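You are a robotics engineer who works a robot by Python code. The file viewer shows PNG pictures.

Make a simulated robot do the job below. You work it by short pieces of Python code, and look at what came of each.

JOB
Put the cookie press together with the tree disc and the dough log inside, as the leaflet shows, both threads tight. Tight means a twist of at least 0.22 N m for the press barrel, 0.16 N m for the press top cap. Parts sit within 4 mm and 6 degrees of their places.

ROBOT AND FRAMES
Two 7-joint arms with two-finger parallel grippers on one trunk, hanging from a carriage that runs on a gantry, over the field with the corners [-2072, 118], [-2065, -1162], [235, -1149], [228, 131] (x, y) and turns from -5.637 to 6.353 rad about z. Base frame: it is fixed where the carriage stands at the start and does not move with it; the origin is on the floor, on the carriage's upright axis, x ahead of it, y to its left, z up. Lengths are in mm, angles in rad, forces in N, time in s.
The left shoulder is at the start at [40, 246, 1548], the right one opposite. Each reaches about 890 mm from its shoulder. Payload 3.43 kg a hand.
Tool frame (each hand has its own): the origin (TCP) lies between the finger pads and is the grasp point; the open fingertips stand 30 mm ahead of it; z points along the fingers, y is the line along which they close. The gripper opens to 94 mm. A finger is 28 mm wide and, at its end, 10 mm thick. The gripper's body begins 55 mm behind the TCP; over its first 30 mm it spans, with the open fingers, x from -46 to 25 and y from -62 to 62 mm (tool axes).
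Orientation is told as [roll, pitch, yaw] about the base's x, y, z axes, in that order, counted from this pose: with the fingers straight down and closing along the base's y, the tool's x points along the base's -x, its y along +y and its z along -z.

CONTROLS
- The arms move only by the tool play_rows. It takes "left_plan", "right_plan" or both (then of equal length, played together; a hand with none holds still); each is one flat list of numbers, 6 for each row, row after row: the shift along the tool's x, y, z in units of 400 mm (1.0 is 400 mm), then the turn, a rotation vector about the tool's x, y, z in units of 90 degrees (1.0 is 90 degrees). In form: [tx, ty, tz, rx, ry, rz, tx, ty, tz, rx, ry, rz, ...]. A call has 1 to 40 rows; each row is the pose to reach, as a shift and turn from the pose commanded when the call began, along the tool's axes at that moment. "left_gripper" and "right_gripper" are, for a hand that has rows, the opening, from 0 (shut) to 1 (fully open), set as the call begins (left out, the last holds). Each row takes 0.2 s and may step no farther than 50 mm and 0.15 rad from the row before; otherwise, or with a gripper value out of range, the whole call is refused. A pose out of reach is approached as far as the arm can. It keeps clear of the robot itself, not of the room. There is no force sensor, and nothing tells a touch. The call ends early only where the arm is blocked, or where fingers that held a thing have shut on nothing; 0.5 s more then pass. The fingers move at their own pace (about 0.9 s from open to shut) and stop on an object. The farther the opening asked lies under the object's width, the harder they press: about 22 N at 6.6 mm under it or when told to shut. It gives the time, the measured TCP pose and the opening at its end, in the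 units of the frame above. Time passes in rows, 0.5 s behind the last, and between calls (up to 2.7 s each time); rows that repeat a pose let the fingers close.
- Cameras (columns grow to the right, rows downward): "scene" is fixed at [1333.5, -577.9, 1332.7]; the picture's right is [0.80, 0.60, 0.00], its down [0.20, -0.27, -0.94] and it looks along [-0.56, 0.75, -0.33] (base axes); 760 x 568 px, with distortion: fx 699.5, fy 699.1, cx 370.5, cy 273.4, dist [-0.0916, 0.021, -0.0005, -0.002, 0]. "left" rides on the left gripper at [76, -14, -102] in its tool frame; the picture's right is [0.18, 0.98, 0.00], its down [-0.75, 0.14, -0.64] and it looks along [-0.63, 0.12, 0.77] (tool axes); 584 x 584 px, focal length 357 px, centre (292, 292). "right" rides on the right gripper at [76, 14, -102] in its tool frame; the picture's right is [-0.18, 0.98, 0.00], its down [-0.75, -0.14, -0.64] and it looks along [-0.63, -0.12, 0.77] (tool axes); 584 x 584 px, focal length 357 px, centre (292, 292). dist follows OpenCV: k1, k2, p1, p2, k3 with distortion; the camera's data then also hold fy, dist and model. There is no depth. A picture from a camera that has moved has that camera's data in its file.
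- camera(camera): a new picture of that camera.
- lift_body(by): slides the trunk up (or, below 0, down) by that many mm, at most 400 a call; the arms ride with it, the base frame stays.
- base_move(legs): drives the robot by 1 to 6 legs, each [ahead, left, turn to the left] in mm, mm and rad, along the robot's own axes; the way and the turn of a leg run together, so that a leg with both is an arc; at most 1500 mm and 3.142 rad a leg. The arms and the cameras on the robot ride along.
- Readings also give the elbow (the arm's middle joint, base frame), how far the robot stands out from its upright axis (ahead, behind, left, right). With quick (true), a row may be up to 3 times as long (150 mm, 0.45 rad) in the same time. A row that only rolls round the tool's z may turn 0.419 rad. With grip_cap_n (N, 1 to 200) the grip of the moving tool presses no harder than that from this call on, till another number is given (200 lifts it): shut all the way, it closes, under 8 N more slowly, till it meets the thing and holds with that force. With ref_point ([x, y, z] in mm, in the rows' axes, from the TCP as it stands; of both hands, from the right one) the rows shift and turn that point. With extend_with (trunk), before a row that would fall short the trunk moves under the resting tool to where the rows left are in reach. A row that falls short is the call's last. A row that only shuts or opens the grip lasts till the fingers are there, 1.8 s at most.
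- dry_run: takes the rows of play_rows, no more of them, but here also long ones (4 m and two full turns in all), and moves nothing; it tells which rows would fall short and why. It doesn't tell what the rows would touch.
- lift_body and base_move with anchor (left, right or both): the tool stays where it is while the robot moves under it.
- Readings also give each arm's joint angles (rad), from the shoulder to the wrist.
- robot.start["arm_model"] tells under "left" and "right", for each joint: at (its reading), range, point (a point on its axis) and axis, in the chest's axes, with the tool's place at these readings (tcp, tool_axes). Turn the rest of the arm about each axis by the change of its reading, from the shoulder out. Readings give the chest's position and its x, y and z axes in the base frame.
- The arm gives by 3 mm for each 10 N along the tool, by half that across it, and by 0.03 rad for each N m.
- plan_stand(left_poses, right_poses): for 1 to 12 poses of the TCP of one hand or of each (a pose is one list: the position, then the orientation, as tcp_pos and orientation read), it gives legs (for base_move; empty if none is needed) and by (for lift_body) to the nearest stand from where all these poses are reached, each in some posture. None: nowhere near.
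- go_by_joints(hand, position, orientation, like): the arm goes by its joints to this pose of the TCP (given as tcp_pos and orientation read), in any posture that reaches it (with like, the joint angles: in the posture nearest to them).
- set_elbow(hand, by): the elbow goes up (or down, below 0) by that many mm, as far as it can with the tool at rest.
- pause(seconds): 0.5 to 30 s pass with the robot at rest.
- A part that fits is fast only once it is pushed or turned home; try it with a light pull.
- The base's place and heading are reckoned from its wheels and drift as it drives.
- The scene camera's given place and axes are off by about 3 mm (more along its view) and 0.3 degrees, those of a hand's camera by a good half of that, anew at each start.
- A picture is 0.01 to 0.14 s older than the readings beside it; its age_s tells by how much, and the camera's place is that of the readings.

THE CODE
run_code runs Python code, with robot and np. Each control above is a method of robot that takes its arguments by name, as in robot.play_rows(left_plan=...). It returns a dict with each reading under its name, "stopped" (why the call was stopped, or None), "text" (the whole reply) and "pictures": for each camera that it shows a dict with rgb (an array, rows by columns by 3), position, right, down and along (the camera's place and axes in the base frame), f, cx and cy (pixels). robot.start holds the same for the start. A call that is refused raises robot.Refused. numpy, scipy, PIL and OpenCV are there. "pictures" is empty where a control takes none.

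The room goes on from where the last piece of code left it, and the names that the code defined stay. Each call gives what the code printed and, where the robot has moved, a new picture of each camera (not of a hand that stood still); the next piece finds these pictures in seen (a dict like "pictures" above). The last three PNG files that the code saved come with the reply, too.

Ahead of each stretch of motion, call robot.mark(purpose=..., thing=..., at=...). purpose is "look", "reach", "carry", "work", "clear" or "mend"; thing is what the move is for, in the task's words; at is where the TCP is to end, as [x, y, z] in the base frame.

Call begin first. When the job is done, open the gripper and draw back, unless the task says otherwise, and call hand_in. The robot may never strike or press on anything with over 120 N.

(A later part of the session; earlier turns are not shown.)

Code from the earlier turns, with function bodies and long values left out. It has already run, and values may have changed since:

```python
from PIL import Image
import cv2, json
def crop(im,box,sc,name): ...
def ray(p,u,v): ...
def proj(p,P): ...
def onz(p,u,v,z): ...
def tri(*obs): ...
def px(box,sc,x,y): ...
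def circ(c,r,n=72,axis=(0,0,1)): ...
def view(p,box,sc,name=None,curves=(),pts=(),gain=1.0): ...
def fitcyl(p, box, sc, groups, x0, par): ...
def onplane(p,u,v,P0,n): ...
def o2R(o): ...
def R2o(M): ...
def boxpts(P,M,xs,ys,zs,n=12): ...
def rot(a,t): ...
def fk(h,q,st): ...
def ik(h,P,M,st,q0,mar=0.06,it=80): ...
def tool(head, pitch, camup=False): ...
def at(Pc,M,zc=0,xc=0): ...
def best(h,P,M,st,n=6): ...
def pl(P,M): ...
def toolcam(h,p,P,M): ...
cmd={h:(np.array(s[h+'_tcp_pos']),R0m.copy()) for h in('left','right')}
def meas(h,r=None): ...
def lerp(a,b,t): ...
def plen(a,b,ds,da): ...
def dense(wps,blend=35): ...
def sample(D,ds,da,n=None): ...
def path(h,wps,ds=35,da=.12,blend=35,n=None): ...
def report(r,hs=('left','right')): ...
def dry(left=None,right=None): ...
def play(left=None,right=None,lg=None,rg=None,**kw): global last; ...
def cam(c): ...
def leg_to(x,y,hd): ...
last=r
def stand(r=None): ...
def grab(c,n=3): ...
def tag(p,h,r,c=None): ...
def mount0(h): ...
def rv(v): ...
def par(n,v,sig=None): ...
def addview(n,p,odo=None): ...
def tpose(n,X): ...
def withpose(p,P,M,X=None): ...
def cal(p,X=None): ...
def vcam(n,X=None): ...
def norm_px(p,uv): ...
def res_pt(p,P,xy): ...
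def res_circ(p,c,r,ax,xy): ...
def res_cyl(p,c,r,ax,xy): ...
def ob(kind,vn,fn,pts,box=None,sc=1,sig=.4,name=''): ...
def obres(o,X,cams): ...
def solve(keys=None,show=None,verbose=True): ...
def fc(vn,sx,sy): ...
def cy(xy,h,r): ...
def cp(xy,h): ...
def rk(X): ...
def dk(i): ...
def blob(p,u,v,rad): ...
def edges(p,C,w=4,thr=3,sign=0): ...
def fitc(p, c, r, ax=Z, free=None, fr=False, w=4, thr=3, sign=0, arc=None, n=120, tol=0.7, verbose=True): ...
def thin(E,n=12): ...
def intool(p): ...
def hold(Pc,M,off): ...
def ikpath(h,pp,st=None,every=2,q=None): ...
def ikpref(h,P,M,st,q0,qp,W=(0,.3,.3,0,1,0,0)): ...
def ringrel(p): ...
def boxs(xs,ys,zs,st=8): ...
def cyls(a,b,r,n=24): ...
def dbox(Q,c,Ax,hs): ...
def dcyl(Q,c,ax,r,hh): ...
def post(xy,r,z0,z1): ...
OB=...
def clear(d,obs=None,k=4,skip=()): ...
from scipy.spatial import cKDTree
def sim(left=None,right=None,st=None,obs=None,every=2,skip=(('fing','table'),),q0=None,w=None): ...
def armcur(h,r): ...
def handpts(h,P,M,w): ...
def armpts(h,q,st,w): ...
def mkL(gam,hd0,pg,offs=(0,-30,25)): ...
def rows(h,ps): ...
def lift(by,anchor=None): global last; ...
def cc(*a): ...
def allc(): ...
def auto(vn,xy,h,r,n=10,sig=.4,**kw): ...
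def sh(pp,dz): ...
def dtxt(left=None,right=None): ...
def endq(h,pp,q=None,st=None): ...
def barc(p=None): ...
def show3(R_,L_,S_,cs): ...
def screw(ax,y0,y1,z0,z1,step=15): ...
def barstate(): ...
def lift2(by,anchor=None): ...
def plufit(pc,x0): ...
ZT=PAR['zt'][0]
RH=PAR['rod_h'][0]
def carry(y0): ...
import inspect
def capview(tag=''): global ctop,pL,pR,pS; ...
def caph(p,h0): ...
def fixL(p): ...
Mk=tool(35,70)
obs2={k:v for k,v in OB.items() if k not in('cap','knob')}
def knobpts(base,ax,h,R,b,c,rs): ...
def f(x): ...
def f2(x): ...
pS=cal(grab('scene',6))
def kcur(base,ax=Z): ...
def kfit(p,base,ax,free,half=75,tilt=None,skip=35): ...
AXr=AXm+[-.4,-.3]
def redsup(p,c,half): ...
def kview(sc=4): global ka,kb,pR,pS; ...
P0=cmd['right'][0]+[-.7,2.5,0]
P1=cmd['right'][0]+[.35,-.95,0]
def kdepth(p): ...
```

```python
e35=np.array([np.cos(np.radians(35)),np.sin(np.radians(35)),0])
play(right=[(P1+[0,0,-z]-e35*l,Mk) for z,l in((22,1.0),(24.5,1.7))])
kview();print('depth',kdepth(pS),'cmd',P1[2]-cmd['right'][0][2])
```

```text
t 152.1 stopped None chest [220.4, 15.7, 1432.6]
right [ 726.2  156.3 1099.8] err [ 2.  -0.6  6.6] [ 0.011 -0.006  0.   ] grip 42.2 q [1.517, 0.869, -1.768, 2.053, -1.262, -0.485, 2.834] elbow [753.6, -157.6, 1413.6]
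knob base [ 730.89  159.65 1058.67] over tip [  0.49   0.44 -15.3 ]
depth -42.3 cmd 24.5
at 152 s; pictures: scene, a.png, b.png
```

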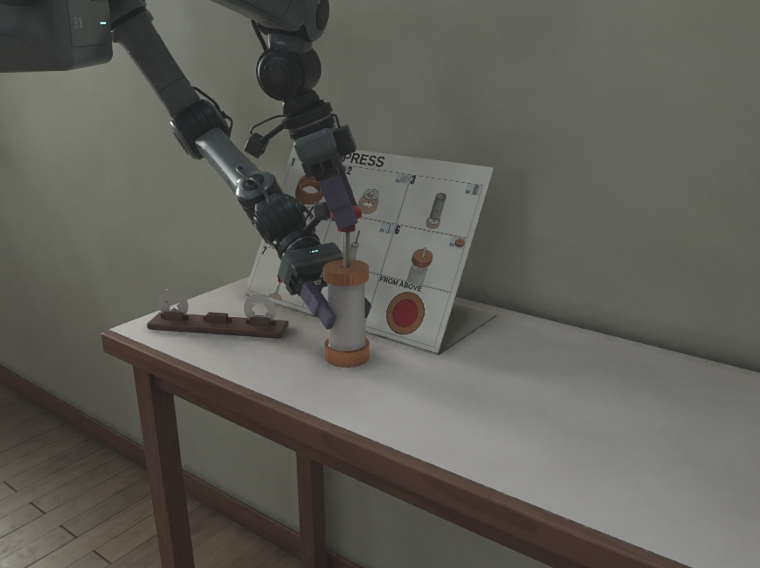

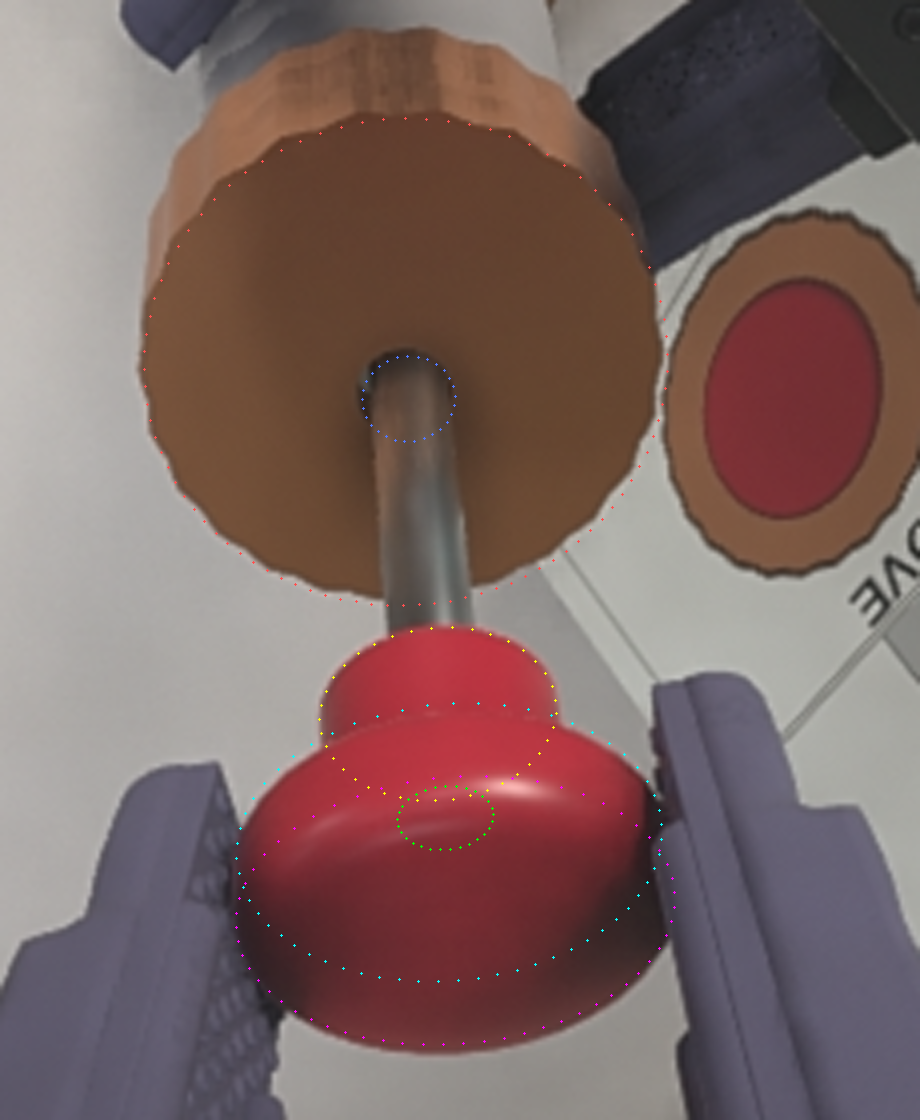

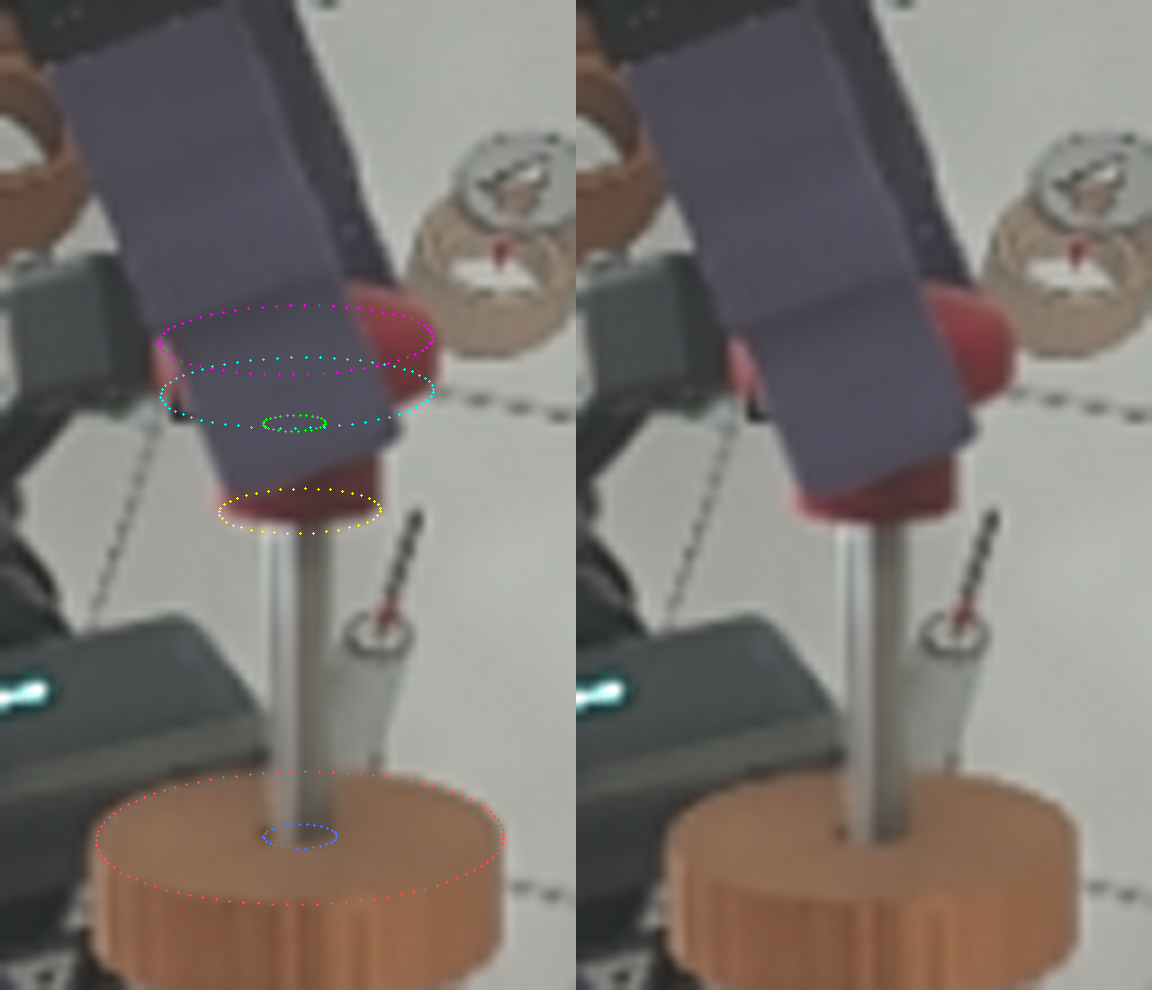

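```python
src=inspect.getsource(kdepth).replace('np.arange(160,260,.1)','np.arange(180,270,.1)');exec(src)
print('pressed depth',kdepth(pS));pLp=cal(grab('left',8))
robot.mark(purpose='work',thing='press knob',at=list(P1-[0,0,14]))
play(right=[(P1+[0,0,-z]-e35*l,Mk) for z,l in((21,1.0),(17,.2),(14,0))])
kview();print('depth',kdepth(pS),'cmd',P1[2]-cmd['right'][0][2]);pLq=cal(grab('left',8))
Image.fromarray(np.hstack([view(p,(290,0,420,120),5) for p in (pLp,pLq)])).save('a.png')
```

```text
pressed depth -52.3
t 153.1 stopped None chest [219.9, 15.6, 1432.2]
right [ 725.1  156.6 1103.9] err [-0.5 -1.3  0.2] [ 0.003  0.001 -0.001] grip 42.2 q [1.522, 0.869, -1.763, 2.051, -1.274, -0.468, 2.836] elbow [753.6, -157.6, 1413.6]
knob base [ 729.52  159.61 1062.71] over tip [ -0.88   0.41 -11.25]
depth -52.3 cmd 14.0
at 153 s; pictures: scene, b.png, a.png
```

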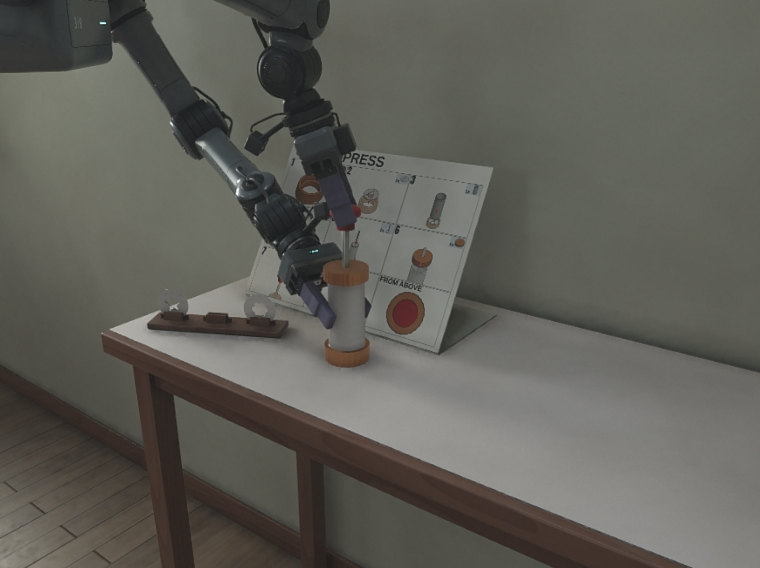

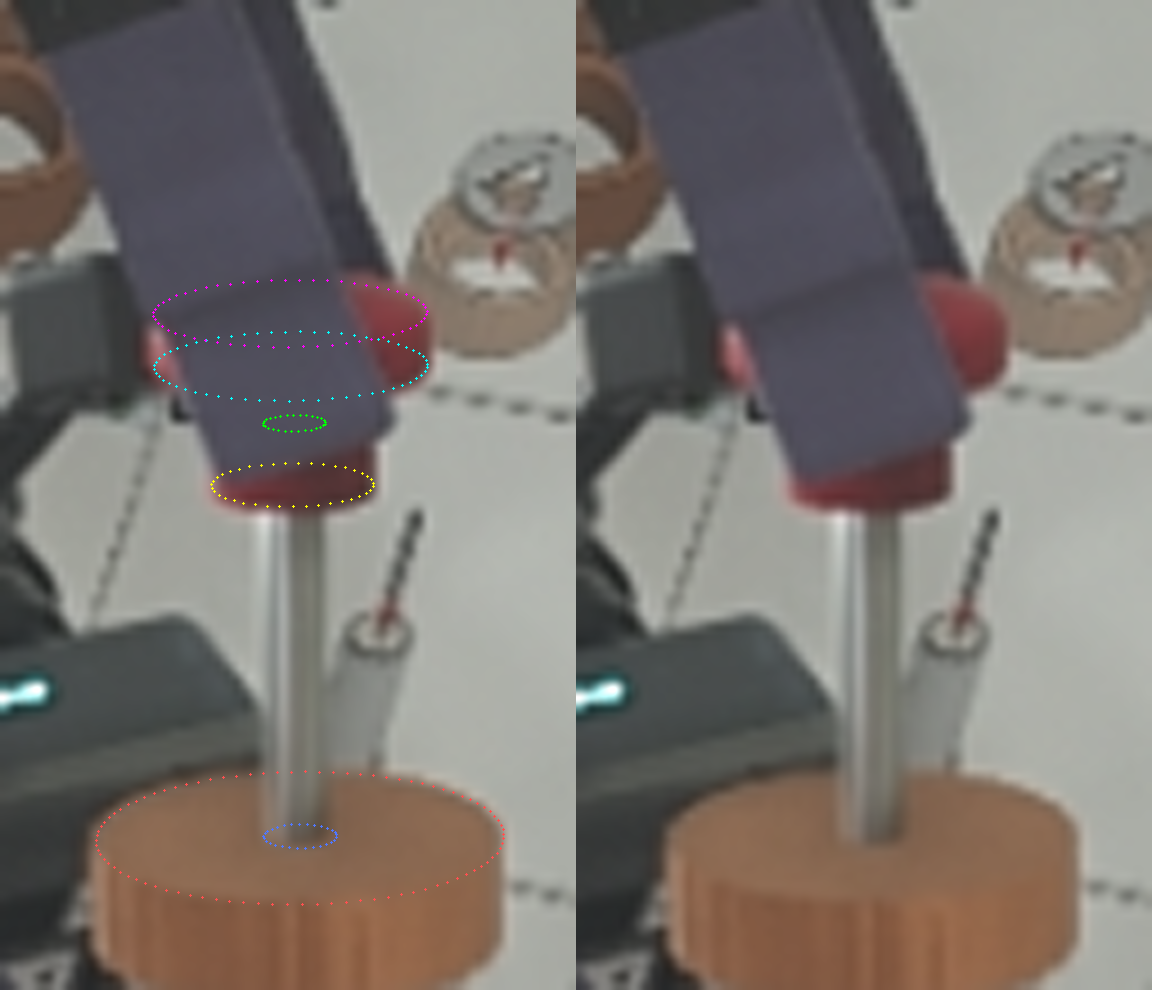

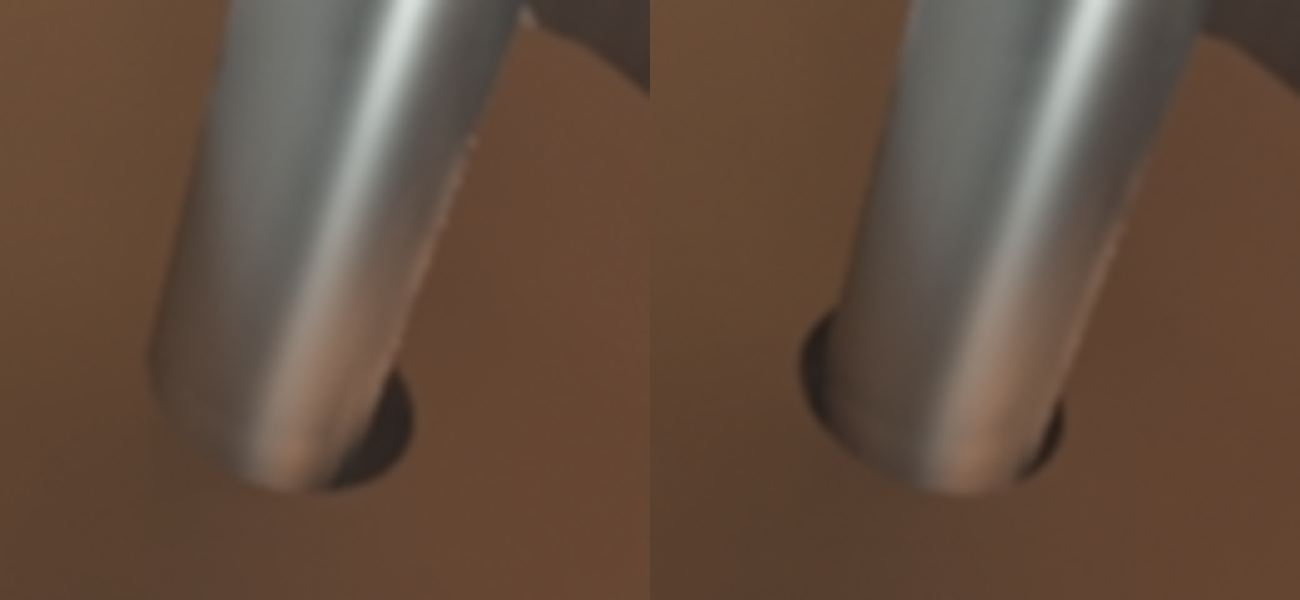

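```python
from scipy.ndimage import map_coordinates
def kdepth(p):
    im=p['rgb'].astype(np.float32);g=im[...,1];red=im[...,0]-g
    v=np.array(p['position'][:2])-AXr;v/=np.linalg.norm(v);w=np.array([-v[1],v[0]])
    hs=np.arange(180,270,.1);pf=0
    for a in np.radians([-10,0,10,20,30]):
        q=proj(p,np.c_[np.tile(AXr+12.7*(v*np.cos(a)+w*np.sin(a)),(len(hs),1)),ZT+hs]);pf=pf+map_coordinates(red,[q[:,1],q[:,0]],order=1)/5
    lo=np.median(pf[:100]);return round(RH-hs[np.argmax(pf>(lo+pf.max())/2)],1),round(pf.max())
print(kdepth(pS))
robot.mark(purpose='work',thing='press knob',at=list(P1+[0,0,5]))
play(right=[(P1+[0,0,-z],Mk) for z in(11,6,1,-3,-5)])
kview();print('depth',kdepth(pS),'cmd',P1[2]-cmd['right'][0][2])
```

```text
(np.float64(12.0), 24)
t 154.4 stopped None chest [220.0, 15.6, 1432.4]
right [ 725.   155.6 1123.4] err [-0.6 -2.3  0.7] [ 0.005 -0.    -0.   ] grip 42.2 q [1.555, 0.874, -1.737, 2.075, -1.321, -0.433, 2.864] elbow [756.0, -157.1, 1423.1]
knob base [ 729.47  158.69 1082.22] over tip [-0.93 -0.51  8.26]
depth (np.float64(-8.0), 24) cmd -5.0
at 154 s; pictures: scene, right, a.png, b.png
```

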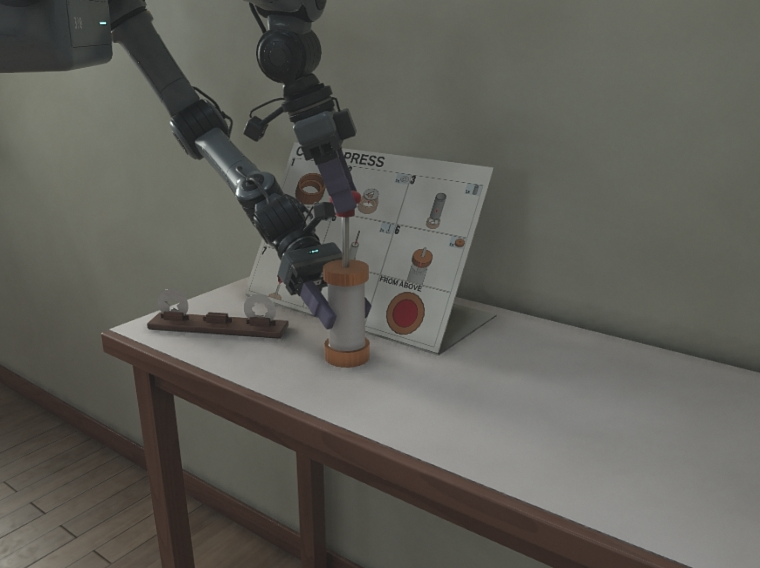

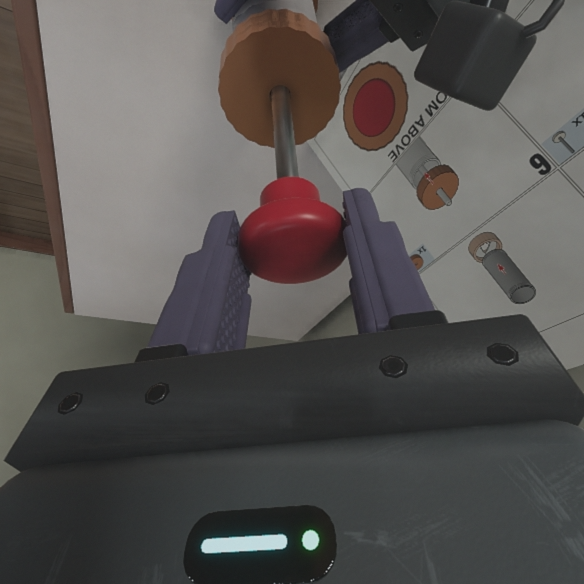

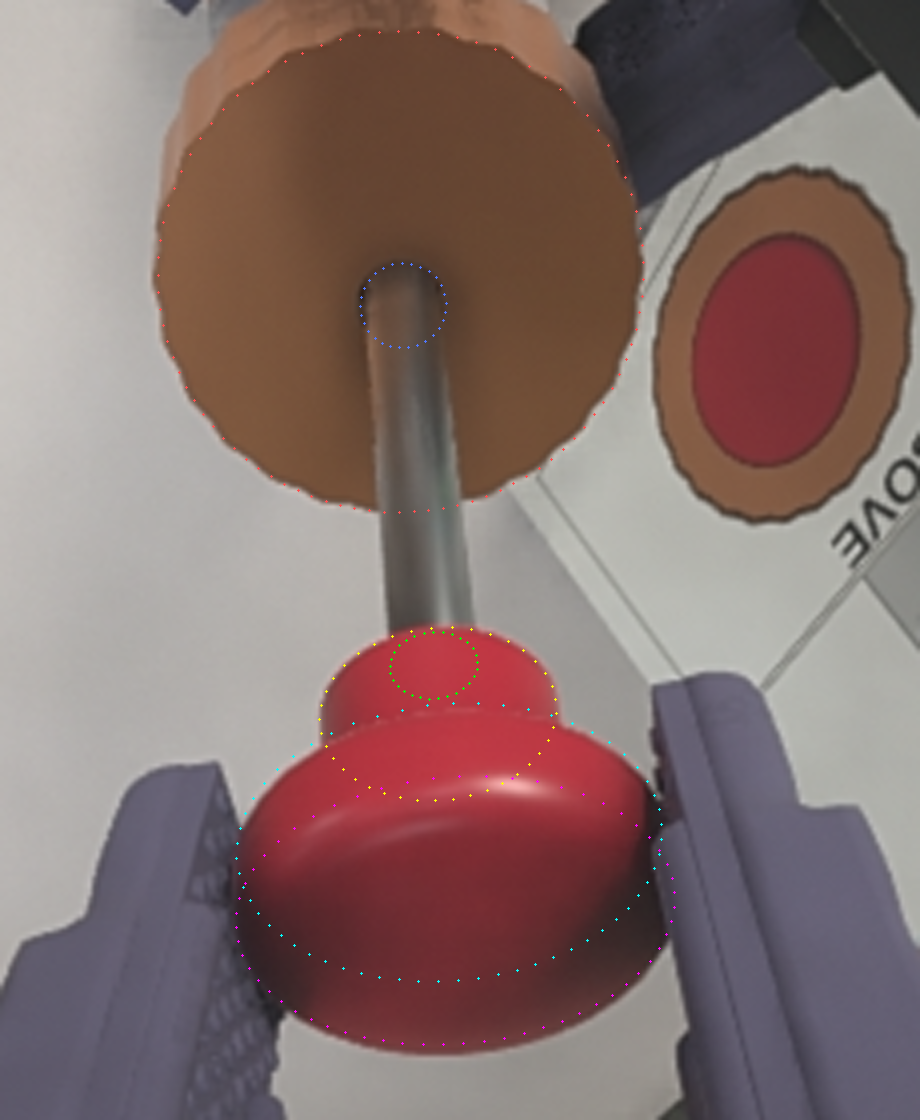

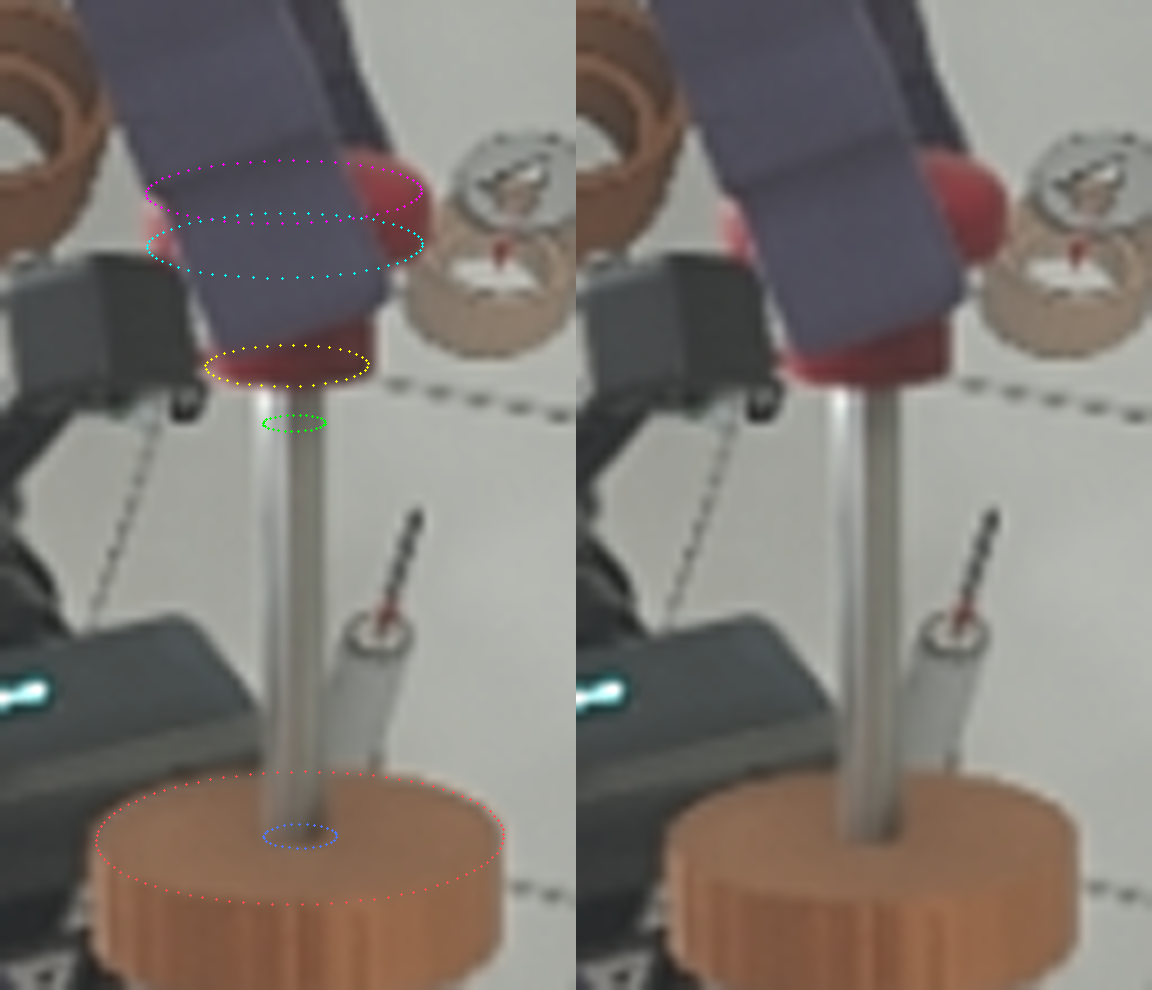

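```python
robot.mark(purpose='work',thing='press knob',at=list(P1-[0,0,17.5]))
play(right=[(P1+[0,0,-z]-e35*l,Mk) for z,l in((-2,0),(3,0),(8,0),(13,0),(16,.1),(17.5,.3))])
kview();print('depth',kdepth(pS))
Pl,Ml=cmd['left'];Pr=cmd['right'][0]
wl=[(Pl-Ml[:,2]*75,Ml),(Pl-Ml[:,2]*105+[0,-10,45],Ml)]
wr=[(Pr-Mk[:,2]*55,Mk),(Pr+[25,-95,85],tool(42,68))]
pl=[cmd['left']]+path('left',wl,n=9);pr=[cmd['right']]+path('right',wr,n=9)
print(len(pl),len(pr),dtxt(pl,pr))
q=sim(pl,pr,every=1,obs=obs2,w={'left':85,'right':75})
```

```text
t 155.8 stopped None chest [220.0, 15.6, 1432.5]
right [ 725.3  155.8 1100.6] err [-0.  -1.9  0.4] [ 0.005 -0.002 -0.001] grip 42.2 q [1.529, 0.866, -1.78, 2.051, -1.264, -0.471, 2.838] elbow [756.7, -153.2, 1414.1]
knob base [ 729.86  158.91 1059.43] over tip [ -0.54  -0.3  -14.53]
depth (np.float64(13.6), 26)
10 10 every row is in reach
0 l [712. 164. 942.] [ 0.51  0.03 -1.28  1.19 -0.05 -0.27 -2.59] 0.0 [(14.5, 'fing', 'press')] r [ 725.  158. 1100.] [ 1.53  0.86 -1.78  2.05 -1.27 -0.47  2.84] 0.0 [(30.9, 'fing', 'rod')] gap 20
1 l [706. 165. 945.] [ 0.5   0.05 -1.28  1.22 -0.05 -0.29 -2.59] 0.0 [(14.5, 'fing', 'press')] r [ 723.  156. 1107.] [ 1.54  0.87 -1.77  2.06 -1.28 -0.46  2.85] 0.0 [(31.2, 'fing', 'rod')] gap 25
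2 l [695. 168. 951.] [ 0.49  0.1  -1.28  1.29 -0.05 -0.32 -2.59] 0.0 [(14.8, 'fing', 'press')] r [ 719.  154. 1120.] [ 1.57  0.87 -1.76  2.1  -1.32 -0.44  2.89] 0.0 [(35.5, 'fing', 'rod')] gap 35
3 l [679. 173. 960.] [ 0.48  0.15 -1.28  1.39 -0.06 -0.35 -2.58] 0.0 [(19.7, 'fing', 'press')] r [ 715.  147. 1139.] [ 1.6   0.89 -1.74  2.14 -1.36 -0.4   2.92] 0.0 [(49.4, 'fing', 'rod')] gap 51
4 l [663. 177. 970.] [ 0.46  0.21 -1.27  1.48 -0.06 -0.39 -2.58] 0.0 [(28.9, 'fing', 'press')] r [ 717.  134. 1155.] [ 1.63  0.95 -1.73  2.19 -1.38 -0.38  2.9 ] 0.0 [(57.5, 'fing', 'rod')] gap 73
5 l [649. 180. 984.] [ 0.45  0.26 -1.27  1.57 -0.07 -0.43 -2.57] 0.0 [(28.7, 'elb', 'wall')] r [ 725.  116. 1164.] [ 1.65  1.02 -1.72  2.23 -1.38 -0.36  2.84] 0.0 [(63.8, 'fing', 'rod')] gap 97
6 l [ 638.  181. 1000.] [ 0.45  0.29 -1.26  1.65 -0.08 -0.47 -2.56] 0.0 [(21.0, 'elb', 'wall')] r [ 733.   98. 1171.] [ 1.67  1.1  -1.71  2.26 -1.36 -0.35  2.75] 0.0 [(72.0, 'fing', 'rod')] gap 118
7 l [ 630.  180. 1018.] [ 0.45  0.32 -1.25  1.72 -0.09 -0.52 -2.54] 0.0 [(14.8, 'elb', 'wall')] r [ 742.   81. 1178.] [ 1.68  1.18 -1.7   2.28 -1.35 -0.33  2.67] 0.0 [(82.9, 'fing', 'rod')] gap 138
8 l [ 625.  179. 1030.] [ 0.45  0.34 -1.24  1.77 -0.1  -0.55 -2.53] 0.001 [(11.0, 'elb', 'wall')] r [ 747.   69. 1183.] [ 1.69  1.24 -1.69  2.29 -1.34 -0.31  2.61] 0.0 [(91.9, 'fing', 'rod')] gap 142
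9 l [ 623.  179. 1036.] [ 0.45  0.34 -1.24  1.79 -0.11 -0.56 -2.52] 0.0 [(9.2, 'elb', 'wall')] r [ 750.   63. 1185.] [ 1.69  1.26 -1.69  2.3  -1.34 -0.3   2.58] 0.0 [(96.8, 'fing', 'rod')] gap 143
at 156 s; pictures: scene, right, a.png, b.png
```

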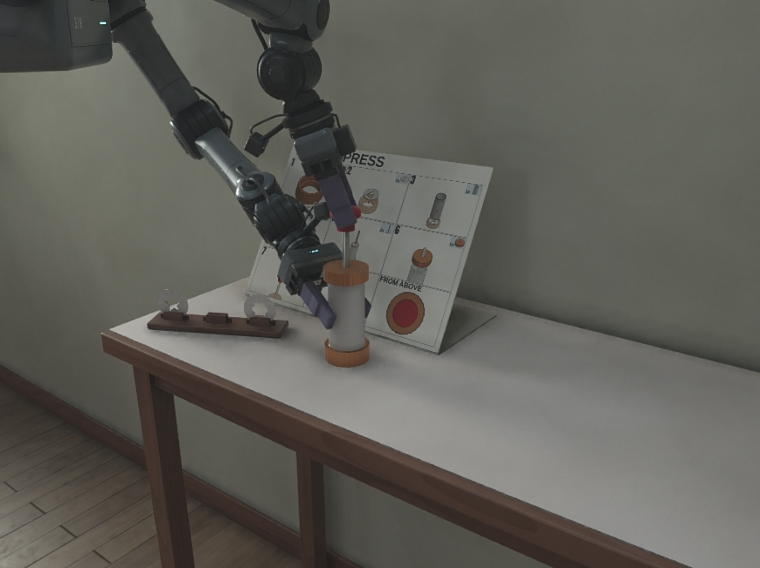

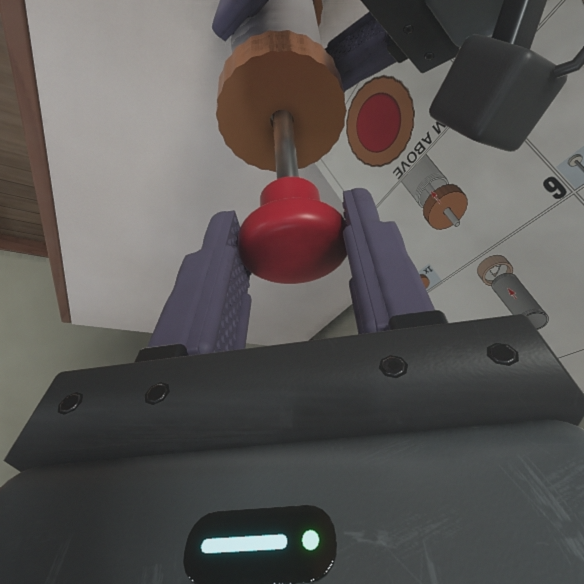

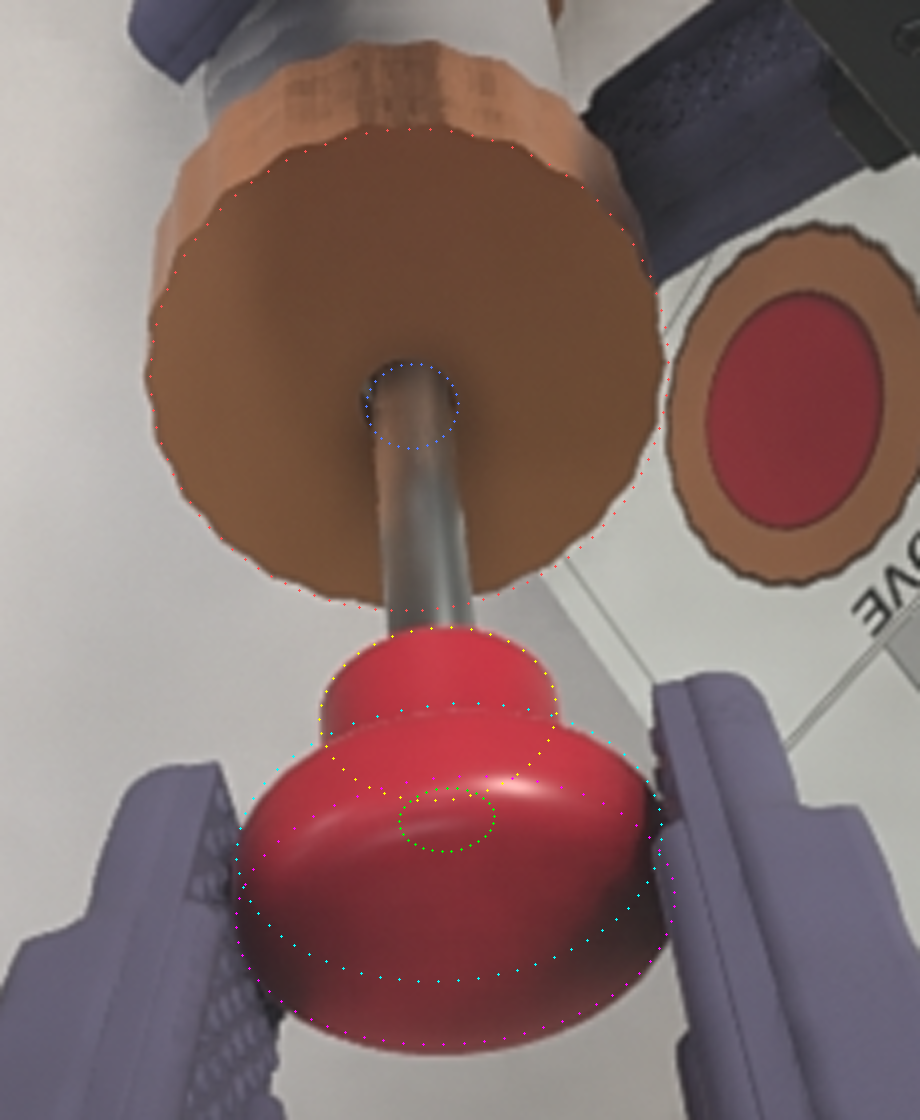

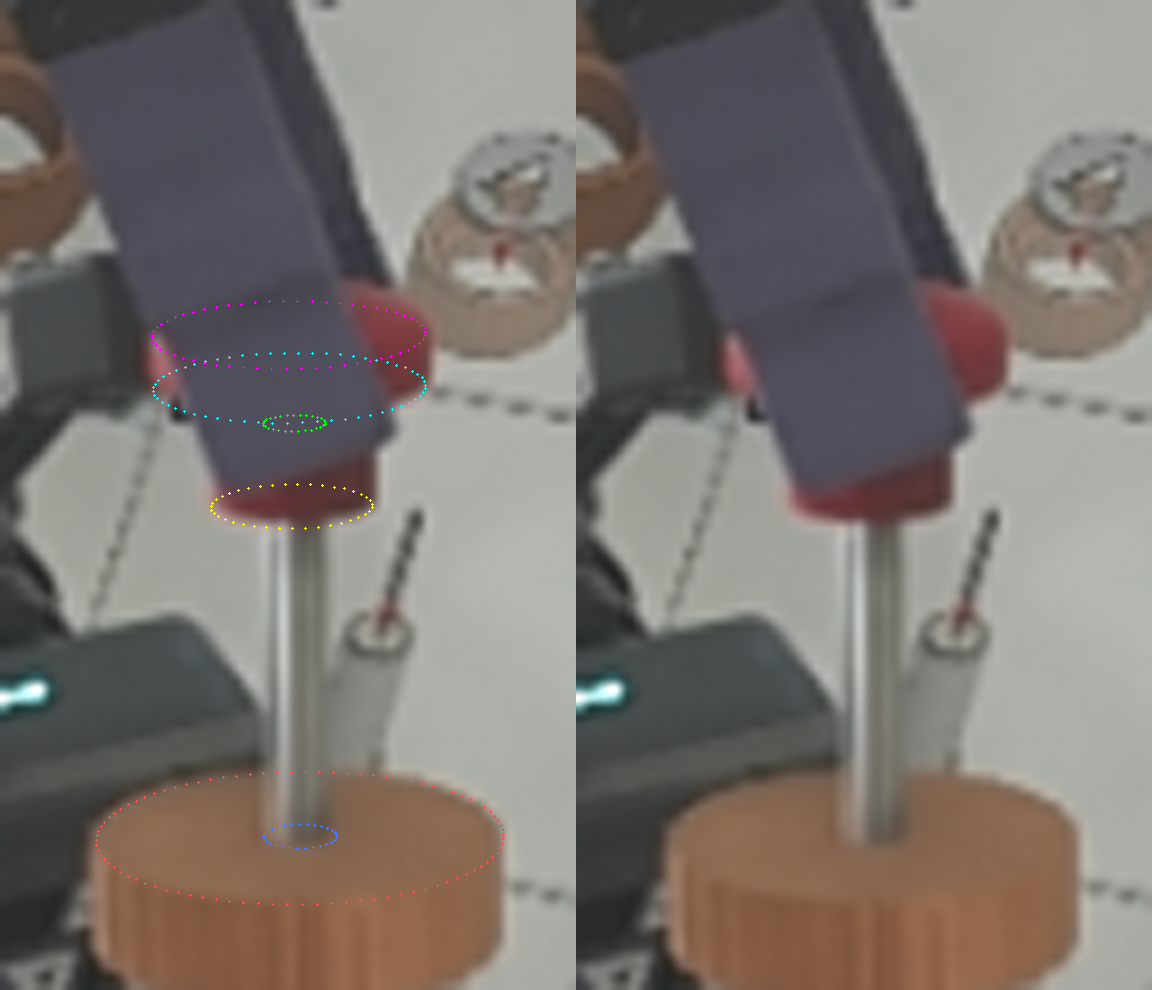

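```python
st=stand();UP=100;st3=(*st[:3],st[3]+UP)
q={h:np.array(last[h+'_joint angles']) for h in cmd}
for dz in np.linspace(0,UP,6): q['left']=ik('left',*cmd['left'],(*st[:3],st[3]+dz),q['left'])[0]
wl=[(Pl-Ml[:,2]*70,Ml),(Pl-Ml[:,2]*115+[0,-25,30],Ml)]
pl=path('left',wl,n=8)
q2=sim(pl,None,st=st3,q0=q,every=1,obs=obs2,w={'left':85,'right':75})
print(clear(armpts('left',q2['left'],st3,85),obs2,5))
print(dtxt(left=sh([cmd['left']]+pl,UP)))
A=armpts('right',np.array(last['right_joint angles']),st,60);L=armpts('left',np.array(last['left_joint angles']),st,85)
print('gap with right open to 60',cKDTree(np.concatenate(list(L.values()))).query(np.concatenate(list(A.values())))[0].min(),clear(L,obs2,3))
```

```text
0 l [706. 165. 945.] [ 0.48 -0.14 -1.32  0.71  0.03  0.04 -2.63] 0.0 [(14.5, 'fing', 'press')] gap 86
1 l [693. 169. 952.] [ 0.46 -0.06 -1.32  0.84  0.03 -0.01 -2.63] 0.0 [(15.1, 'fing', 'press')] gap 86
2 l [674. 174. 963.] [ 0.44  0.03 -1.32  1.    0.03 -0.08 -2.63] 0.0 [(21.8, 'fing', 'press')] gap 91
3 l [656. 177. 976.] [ 0.42  0.11 -1.32  1.14  0.03 -0.13 -2.63] 0.0 [(31.5, 'fing', 'press')] gap 98
4 l [641. 176. 991.] [ 0.4   0.18 -1.33  1.27  0.03 -0.2  -2.64] 0.0 [(40.5, 'fing', 'press')] gap 106
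5 l [ 627.  171. 1008.] [ 0.38  0.23 -1.33  1.39  0.04 -0.26 -2.64] 0.0 [(48.4, 'fing', 'press')] gap 111
6 l [ 619.  168. 1020.] [ 0.37  0.26 -1.33  1.46  0.05 -0.29 -2.64] 0.0 [(46.1, 'elb', 'wall')] gap 114
7 l [ 614.  167. 1026.] [ 0.37  0.27 -1.33  1.49  0.05 -0.31 -2.65] 0.0 [(43.8, 'elb', 'wall')] gap 116
[(43.8, 'elb', 'wall'), (61.4, 'fing', 'press'), (74.3, 'j5', 'leaf'), (77.7, 'fing', 'rod'), (77.8, 'fore', 'wall')]
every row is in reach
gap with right open to 60 24.809609813730265 [(14.4, 'fing', 'press'), (29.6, 'body', 'press'), (34.8, 'j5', 'leaf')]
at 156 s; pictures: scene
```

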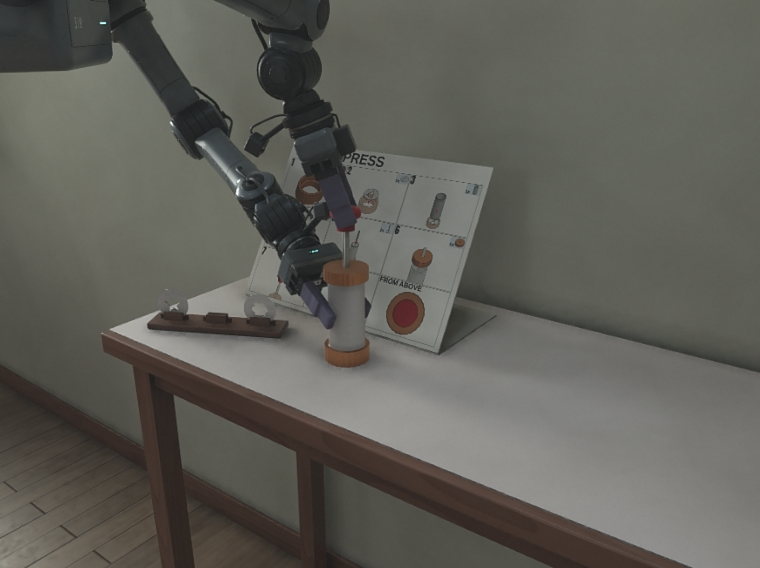

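```python
robot.mark(purpose='clear',thing='press knob',at=list(cmd['right'][0]+[0,0,UP]))
play([cmd['left']],[cmd['right']],lg=86,rg=70)
lift2(UP,'left')
Pl,Ml=cmd['left'];Pr=cmd['right'][0]
wl=[(Pl-Ml[:,2]*60,Ml),(Pl-Ml[:,2]*100+[0,-20,12],Ml)]
pl=path('left',wl,n=7);pr=path('right',[(Pr+[25,-70,20],Mk)],n=7)
t=dtxt(pl,pr);print(t)
q2=sim(pl,pr,every=6,obs=obs2)
assert t.startswith('every') and clear(armpts('left',q2['left'],stand(),86),{'wall':OB['wall']},1)[0][0]>45
robot.mark(purpose='clear',thing='press barrel',at=list(wl[-1][0]))
play(pl,pr,rg=94)
pS=cal(grab('scene',10));pL=cal(grab('left',3));pR=cal(grab('right',3));print(kdepth(pS))
cur=kcur(np.r_[AXr,ZT+RH-14])[:1]+[circ(np.r_[AXr,ZT+144.3],32.6,60),circ(np.r_[AXr,ZT],33.6,60)]
Image.fromarray(np.hstack([view(pS,(300,190,400,380),5,None,c_,gain=1.4) for c_ in(cur,[])])).save('a.png')
```

```text
t 156.6 stopped None chest [220.1, 15.6, 1432.4]
left [714.3 165.7 941.8] err [2.4 2.1 0.2] [0.001 0.001 0.001] grip 86.3 q [0.513, 0.031, -1.281, 1.178, -0.054, -0.271, -2.587] elbow [226.5, 329.0, 1142.8]
right [ 725.5  156.4 1099.4] err [ 0.2 -1.3 -0.8] [ 0.005 -0.002 -0.001] grip 70.2 q [1.527, 0.866, -1.78, 2.051, -1.26, -0.473, 2.836] elbow [753.3, -155.1, 1415.0]
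dz 98.09999999999991 None
t 158.7 stopped None chest [219.9, 15.6, 1530.5]
left [714.  165.2 941.6] err [2.1 1.6 0. ] [0.001 0.001 0.001] grip 86.3 q [0.499, -0.178, -1.321, 0.632, 0.023, 0.077, -2.621] elbow [264.8, 271.2, 1247.4]
right [ 725.1  156.8 1198.8] err [-0.2 -0.9  0.5] [ 0.005 -0.002 -0.001] grip 70.2 q [1.534, 0.866, -1.784, 2.051, -1.262, -0.468, 2.84] elbow [756.2, -156.7, 1515.1]
every row is in reach
0 l [708. 167. 946.] [ 0.49 -0.14 -1.32  0.71  0.02  0.04 -2.62] 0.0 [(14.0, 'fing', 'press')] r [ 727.  152. 1201.] [ 1.54  0.88 -1.78  2.06 -1.26 -0.46  2.83] 0.0 [(97.6, 'fing', 'rod')] gap 86
6 l [ 629.  170. 1001.] [ 0.39  0.21 -1.33  1.36  0.05 -0.24 -2.64] 0.0 [(45.5, 'fing', 'press')] r [ 750.   87. 1219.] [ 1.58  1.12 -1.78  2.17 -1.25 -0.43  2.7 ] 0.0 [(117.2, 'fing', 'rod')] gap 159
t 160.6 stopped None chest [219.9, 15.7, 1530.5]
left [ 627.8  167.9 1001.3] err [-1.3 -1.6  0.2] [0.001 0.001 0.001] grip 86.3 q [0.391, 0.216, -1.346, 1.36, 0.054, -0.243, -2.632] elbow [155.2, 346.9, 1219.8]
right [ 751.3   88.2 1221.1] err [1.  1.6 1.9] [ 0.005 -0.001  0.004] grip 94.2 q [1.557, 1.122, -1.754, 2.173, -1.26, -0.436, 2.695] elbow [740.6, -240.8, 1525.8]
(np.float64(12.5), 62)
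at 161 s; pictures: scene, right, left, a.png
```

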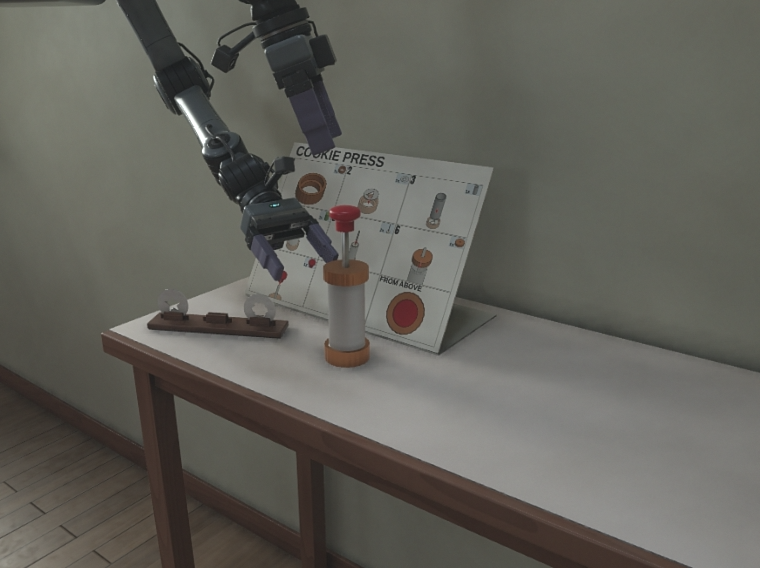

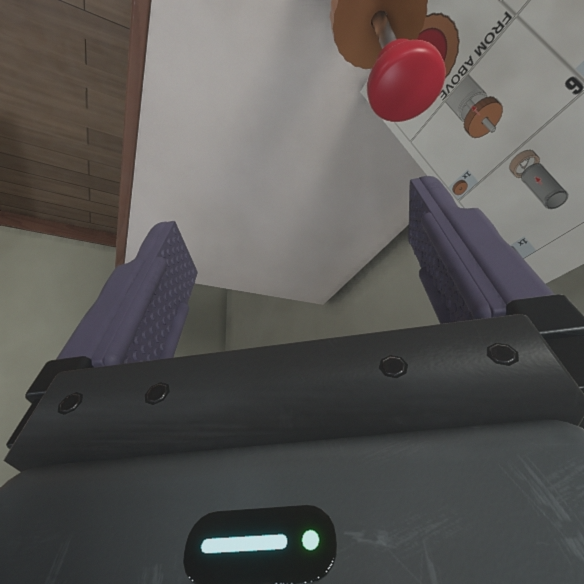

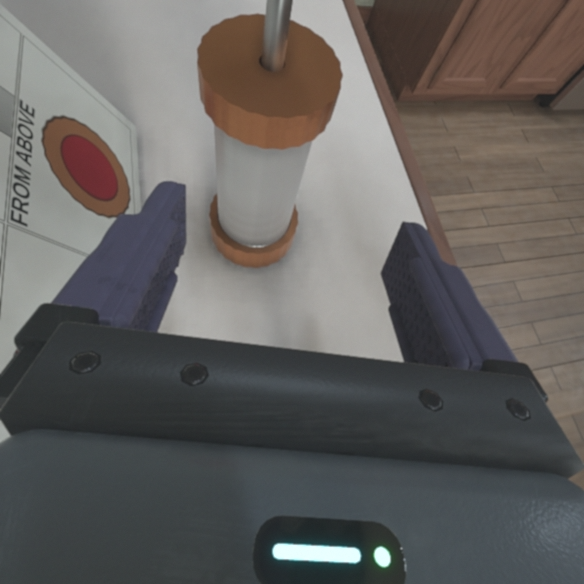

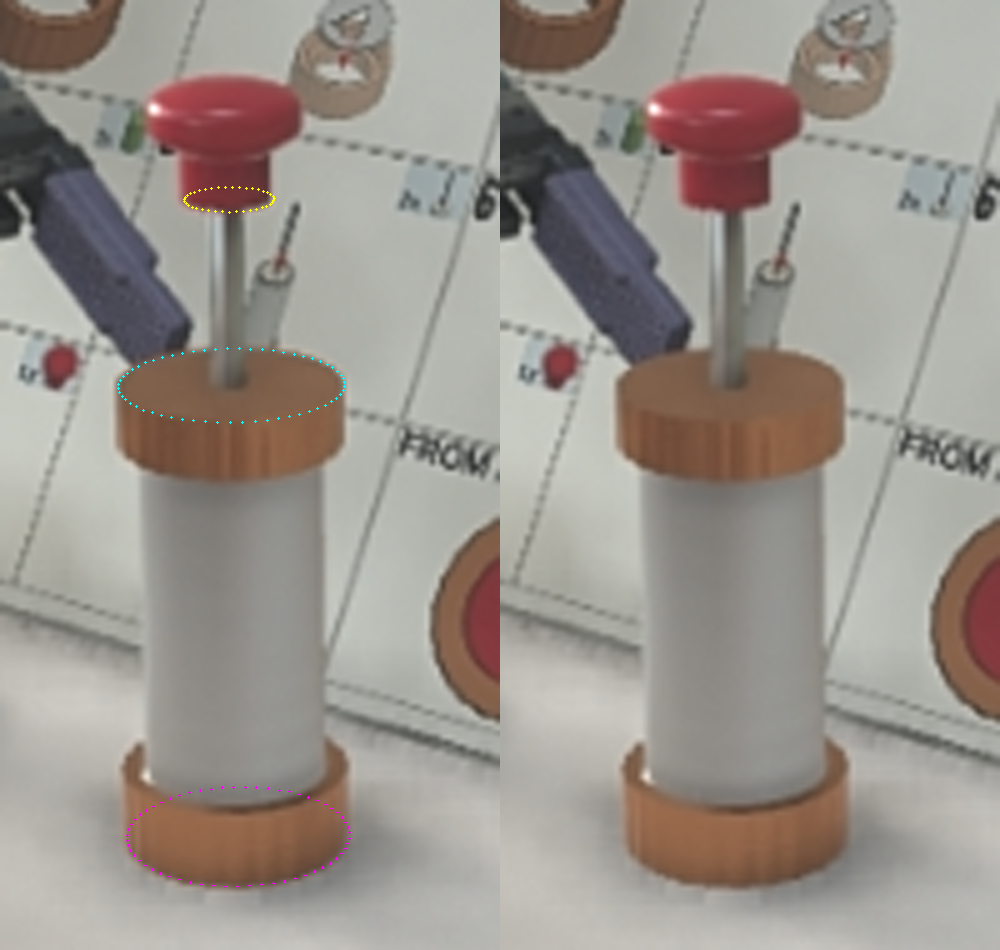

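```python
Pl,Ml=cmd['left']
tg=(Pl+[-35,-70,35],Ml)
pl=path('left',[tg],n=5);t=dtxt(pl);print(t)
q2=sim(pl,None,every=2,obs=obs2);cl=clear(armpts('left',q2['left'],stand(),86),obs2,4);print(cl)
assert t.startswith('every') and cl[0][0]>45
robot.mark(purpose='clear',thing='press barrel',at=list(tg[0]))
play(pl,lg=94)
pS=cal(grab('scene',10));s0=robot.start['pictures']['scene']['rgb'].astype(np.float32)
Image.fromarray(np.vstack([cv2.resize(np.clip(a[130:400,120:560]*1.3,0,255).astype(np.uint8),None,fx=2.2,fy=2.2,interpolation=cv2.INTER_CUBIC) for a in(s0,pS['rgb'])])).save('a.png')
```

```text
every row is in reach
0 l [ 625.  162. 1005.] [ 0.38  0.22 -1.35  1.39  0.07 -0.26 -2.64] 0.0 [(44.7, 'fing', 'press')] gap 149
2 l [ 606.  123. 1024.] [ 0.33  0.23 -1.39  1.5   0.14 -0.36 -2.69] 0.0 [(57.1, 'fing', 'press')] gap 152
4 l [ 594.  100. 1036.] [ 0.3   0.22 -1.41  1.56  0.18 -0.41 -2.73] 0.0 [(70.8, 'elb', 'wall')] gap 155
[(70.8, 'elb', 'wall'), (73.9, 'fing', 'press'), (87.1, 'fing', 'rod'), (102.3, 'body', 'flower')]
t 162.1 stopped None chest [219.7, 14.3, 1532.7]
left [ 592.7   99.6 1036.1] err [-1.4  0.1 -0. ] [ 0.001  0.001 -0.001] grip 93.9 q [0.291, 0.222, -1.405, 1.562, 0.182, -0.412, -2.742] elbow [129.3, 326.5, 1211.3]
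at 162 s; pictures: scene, left, a.png
```

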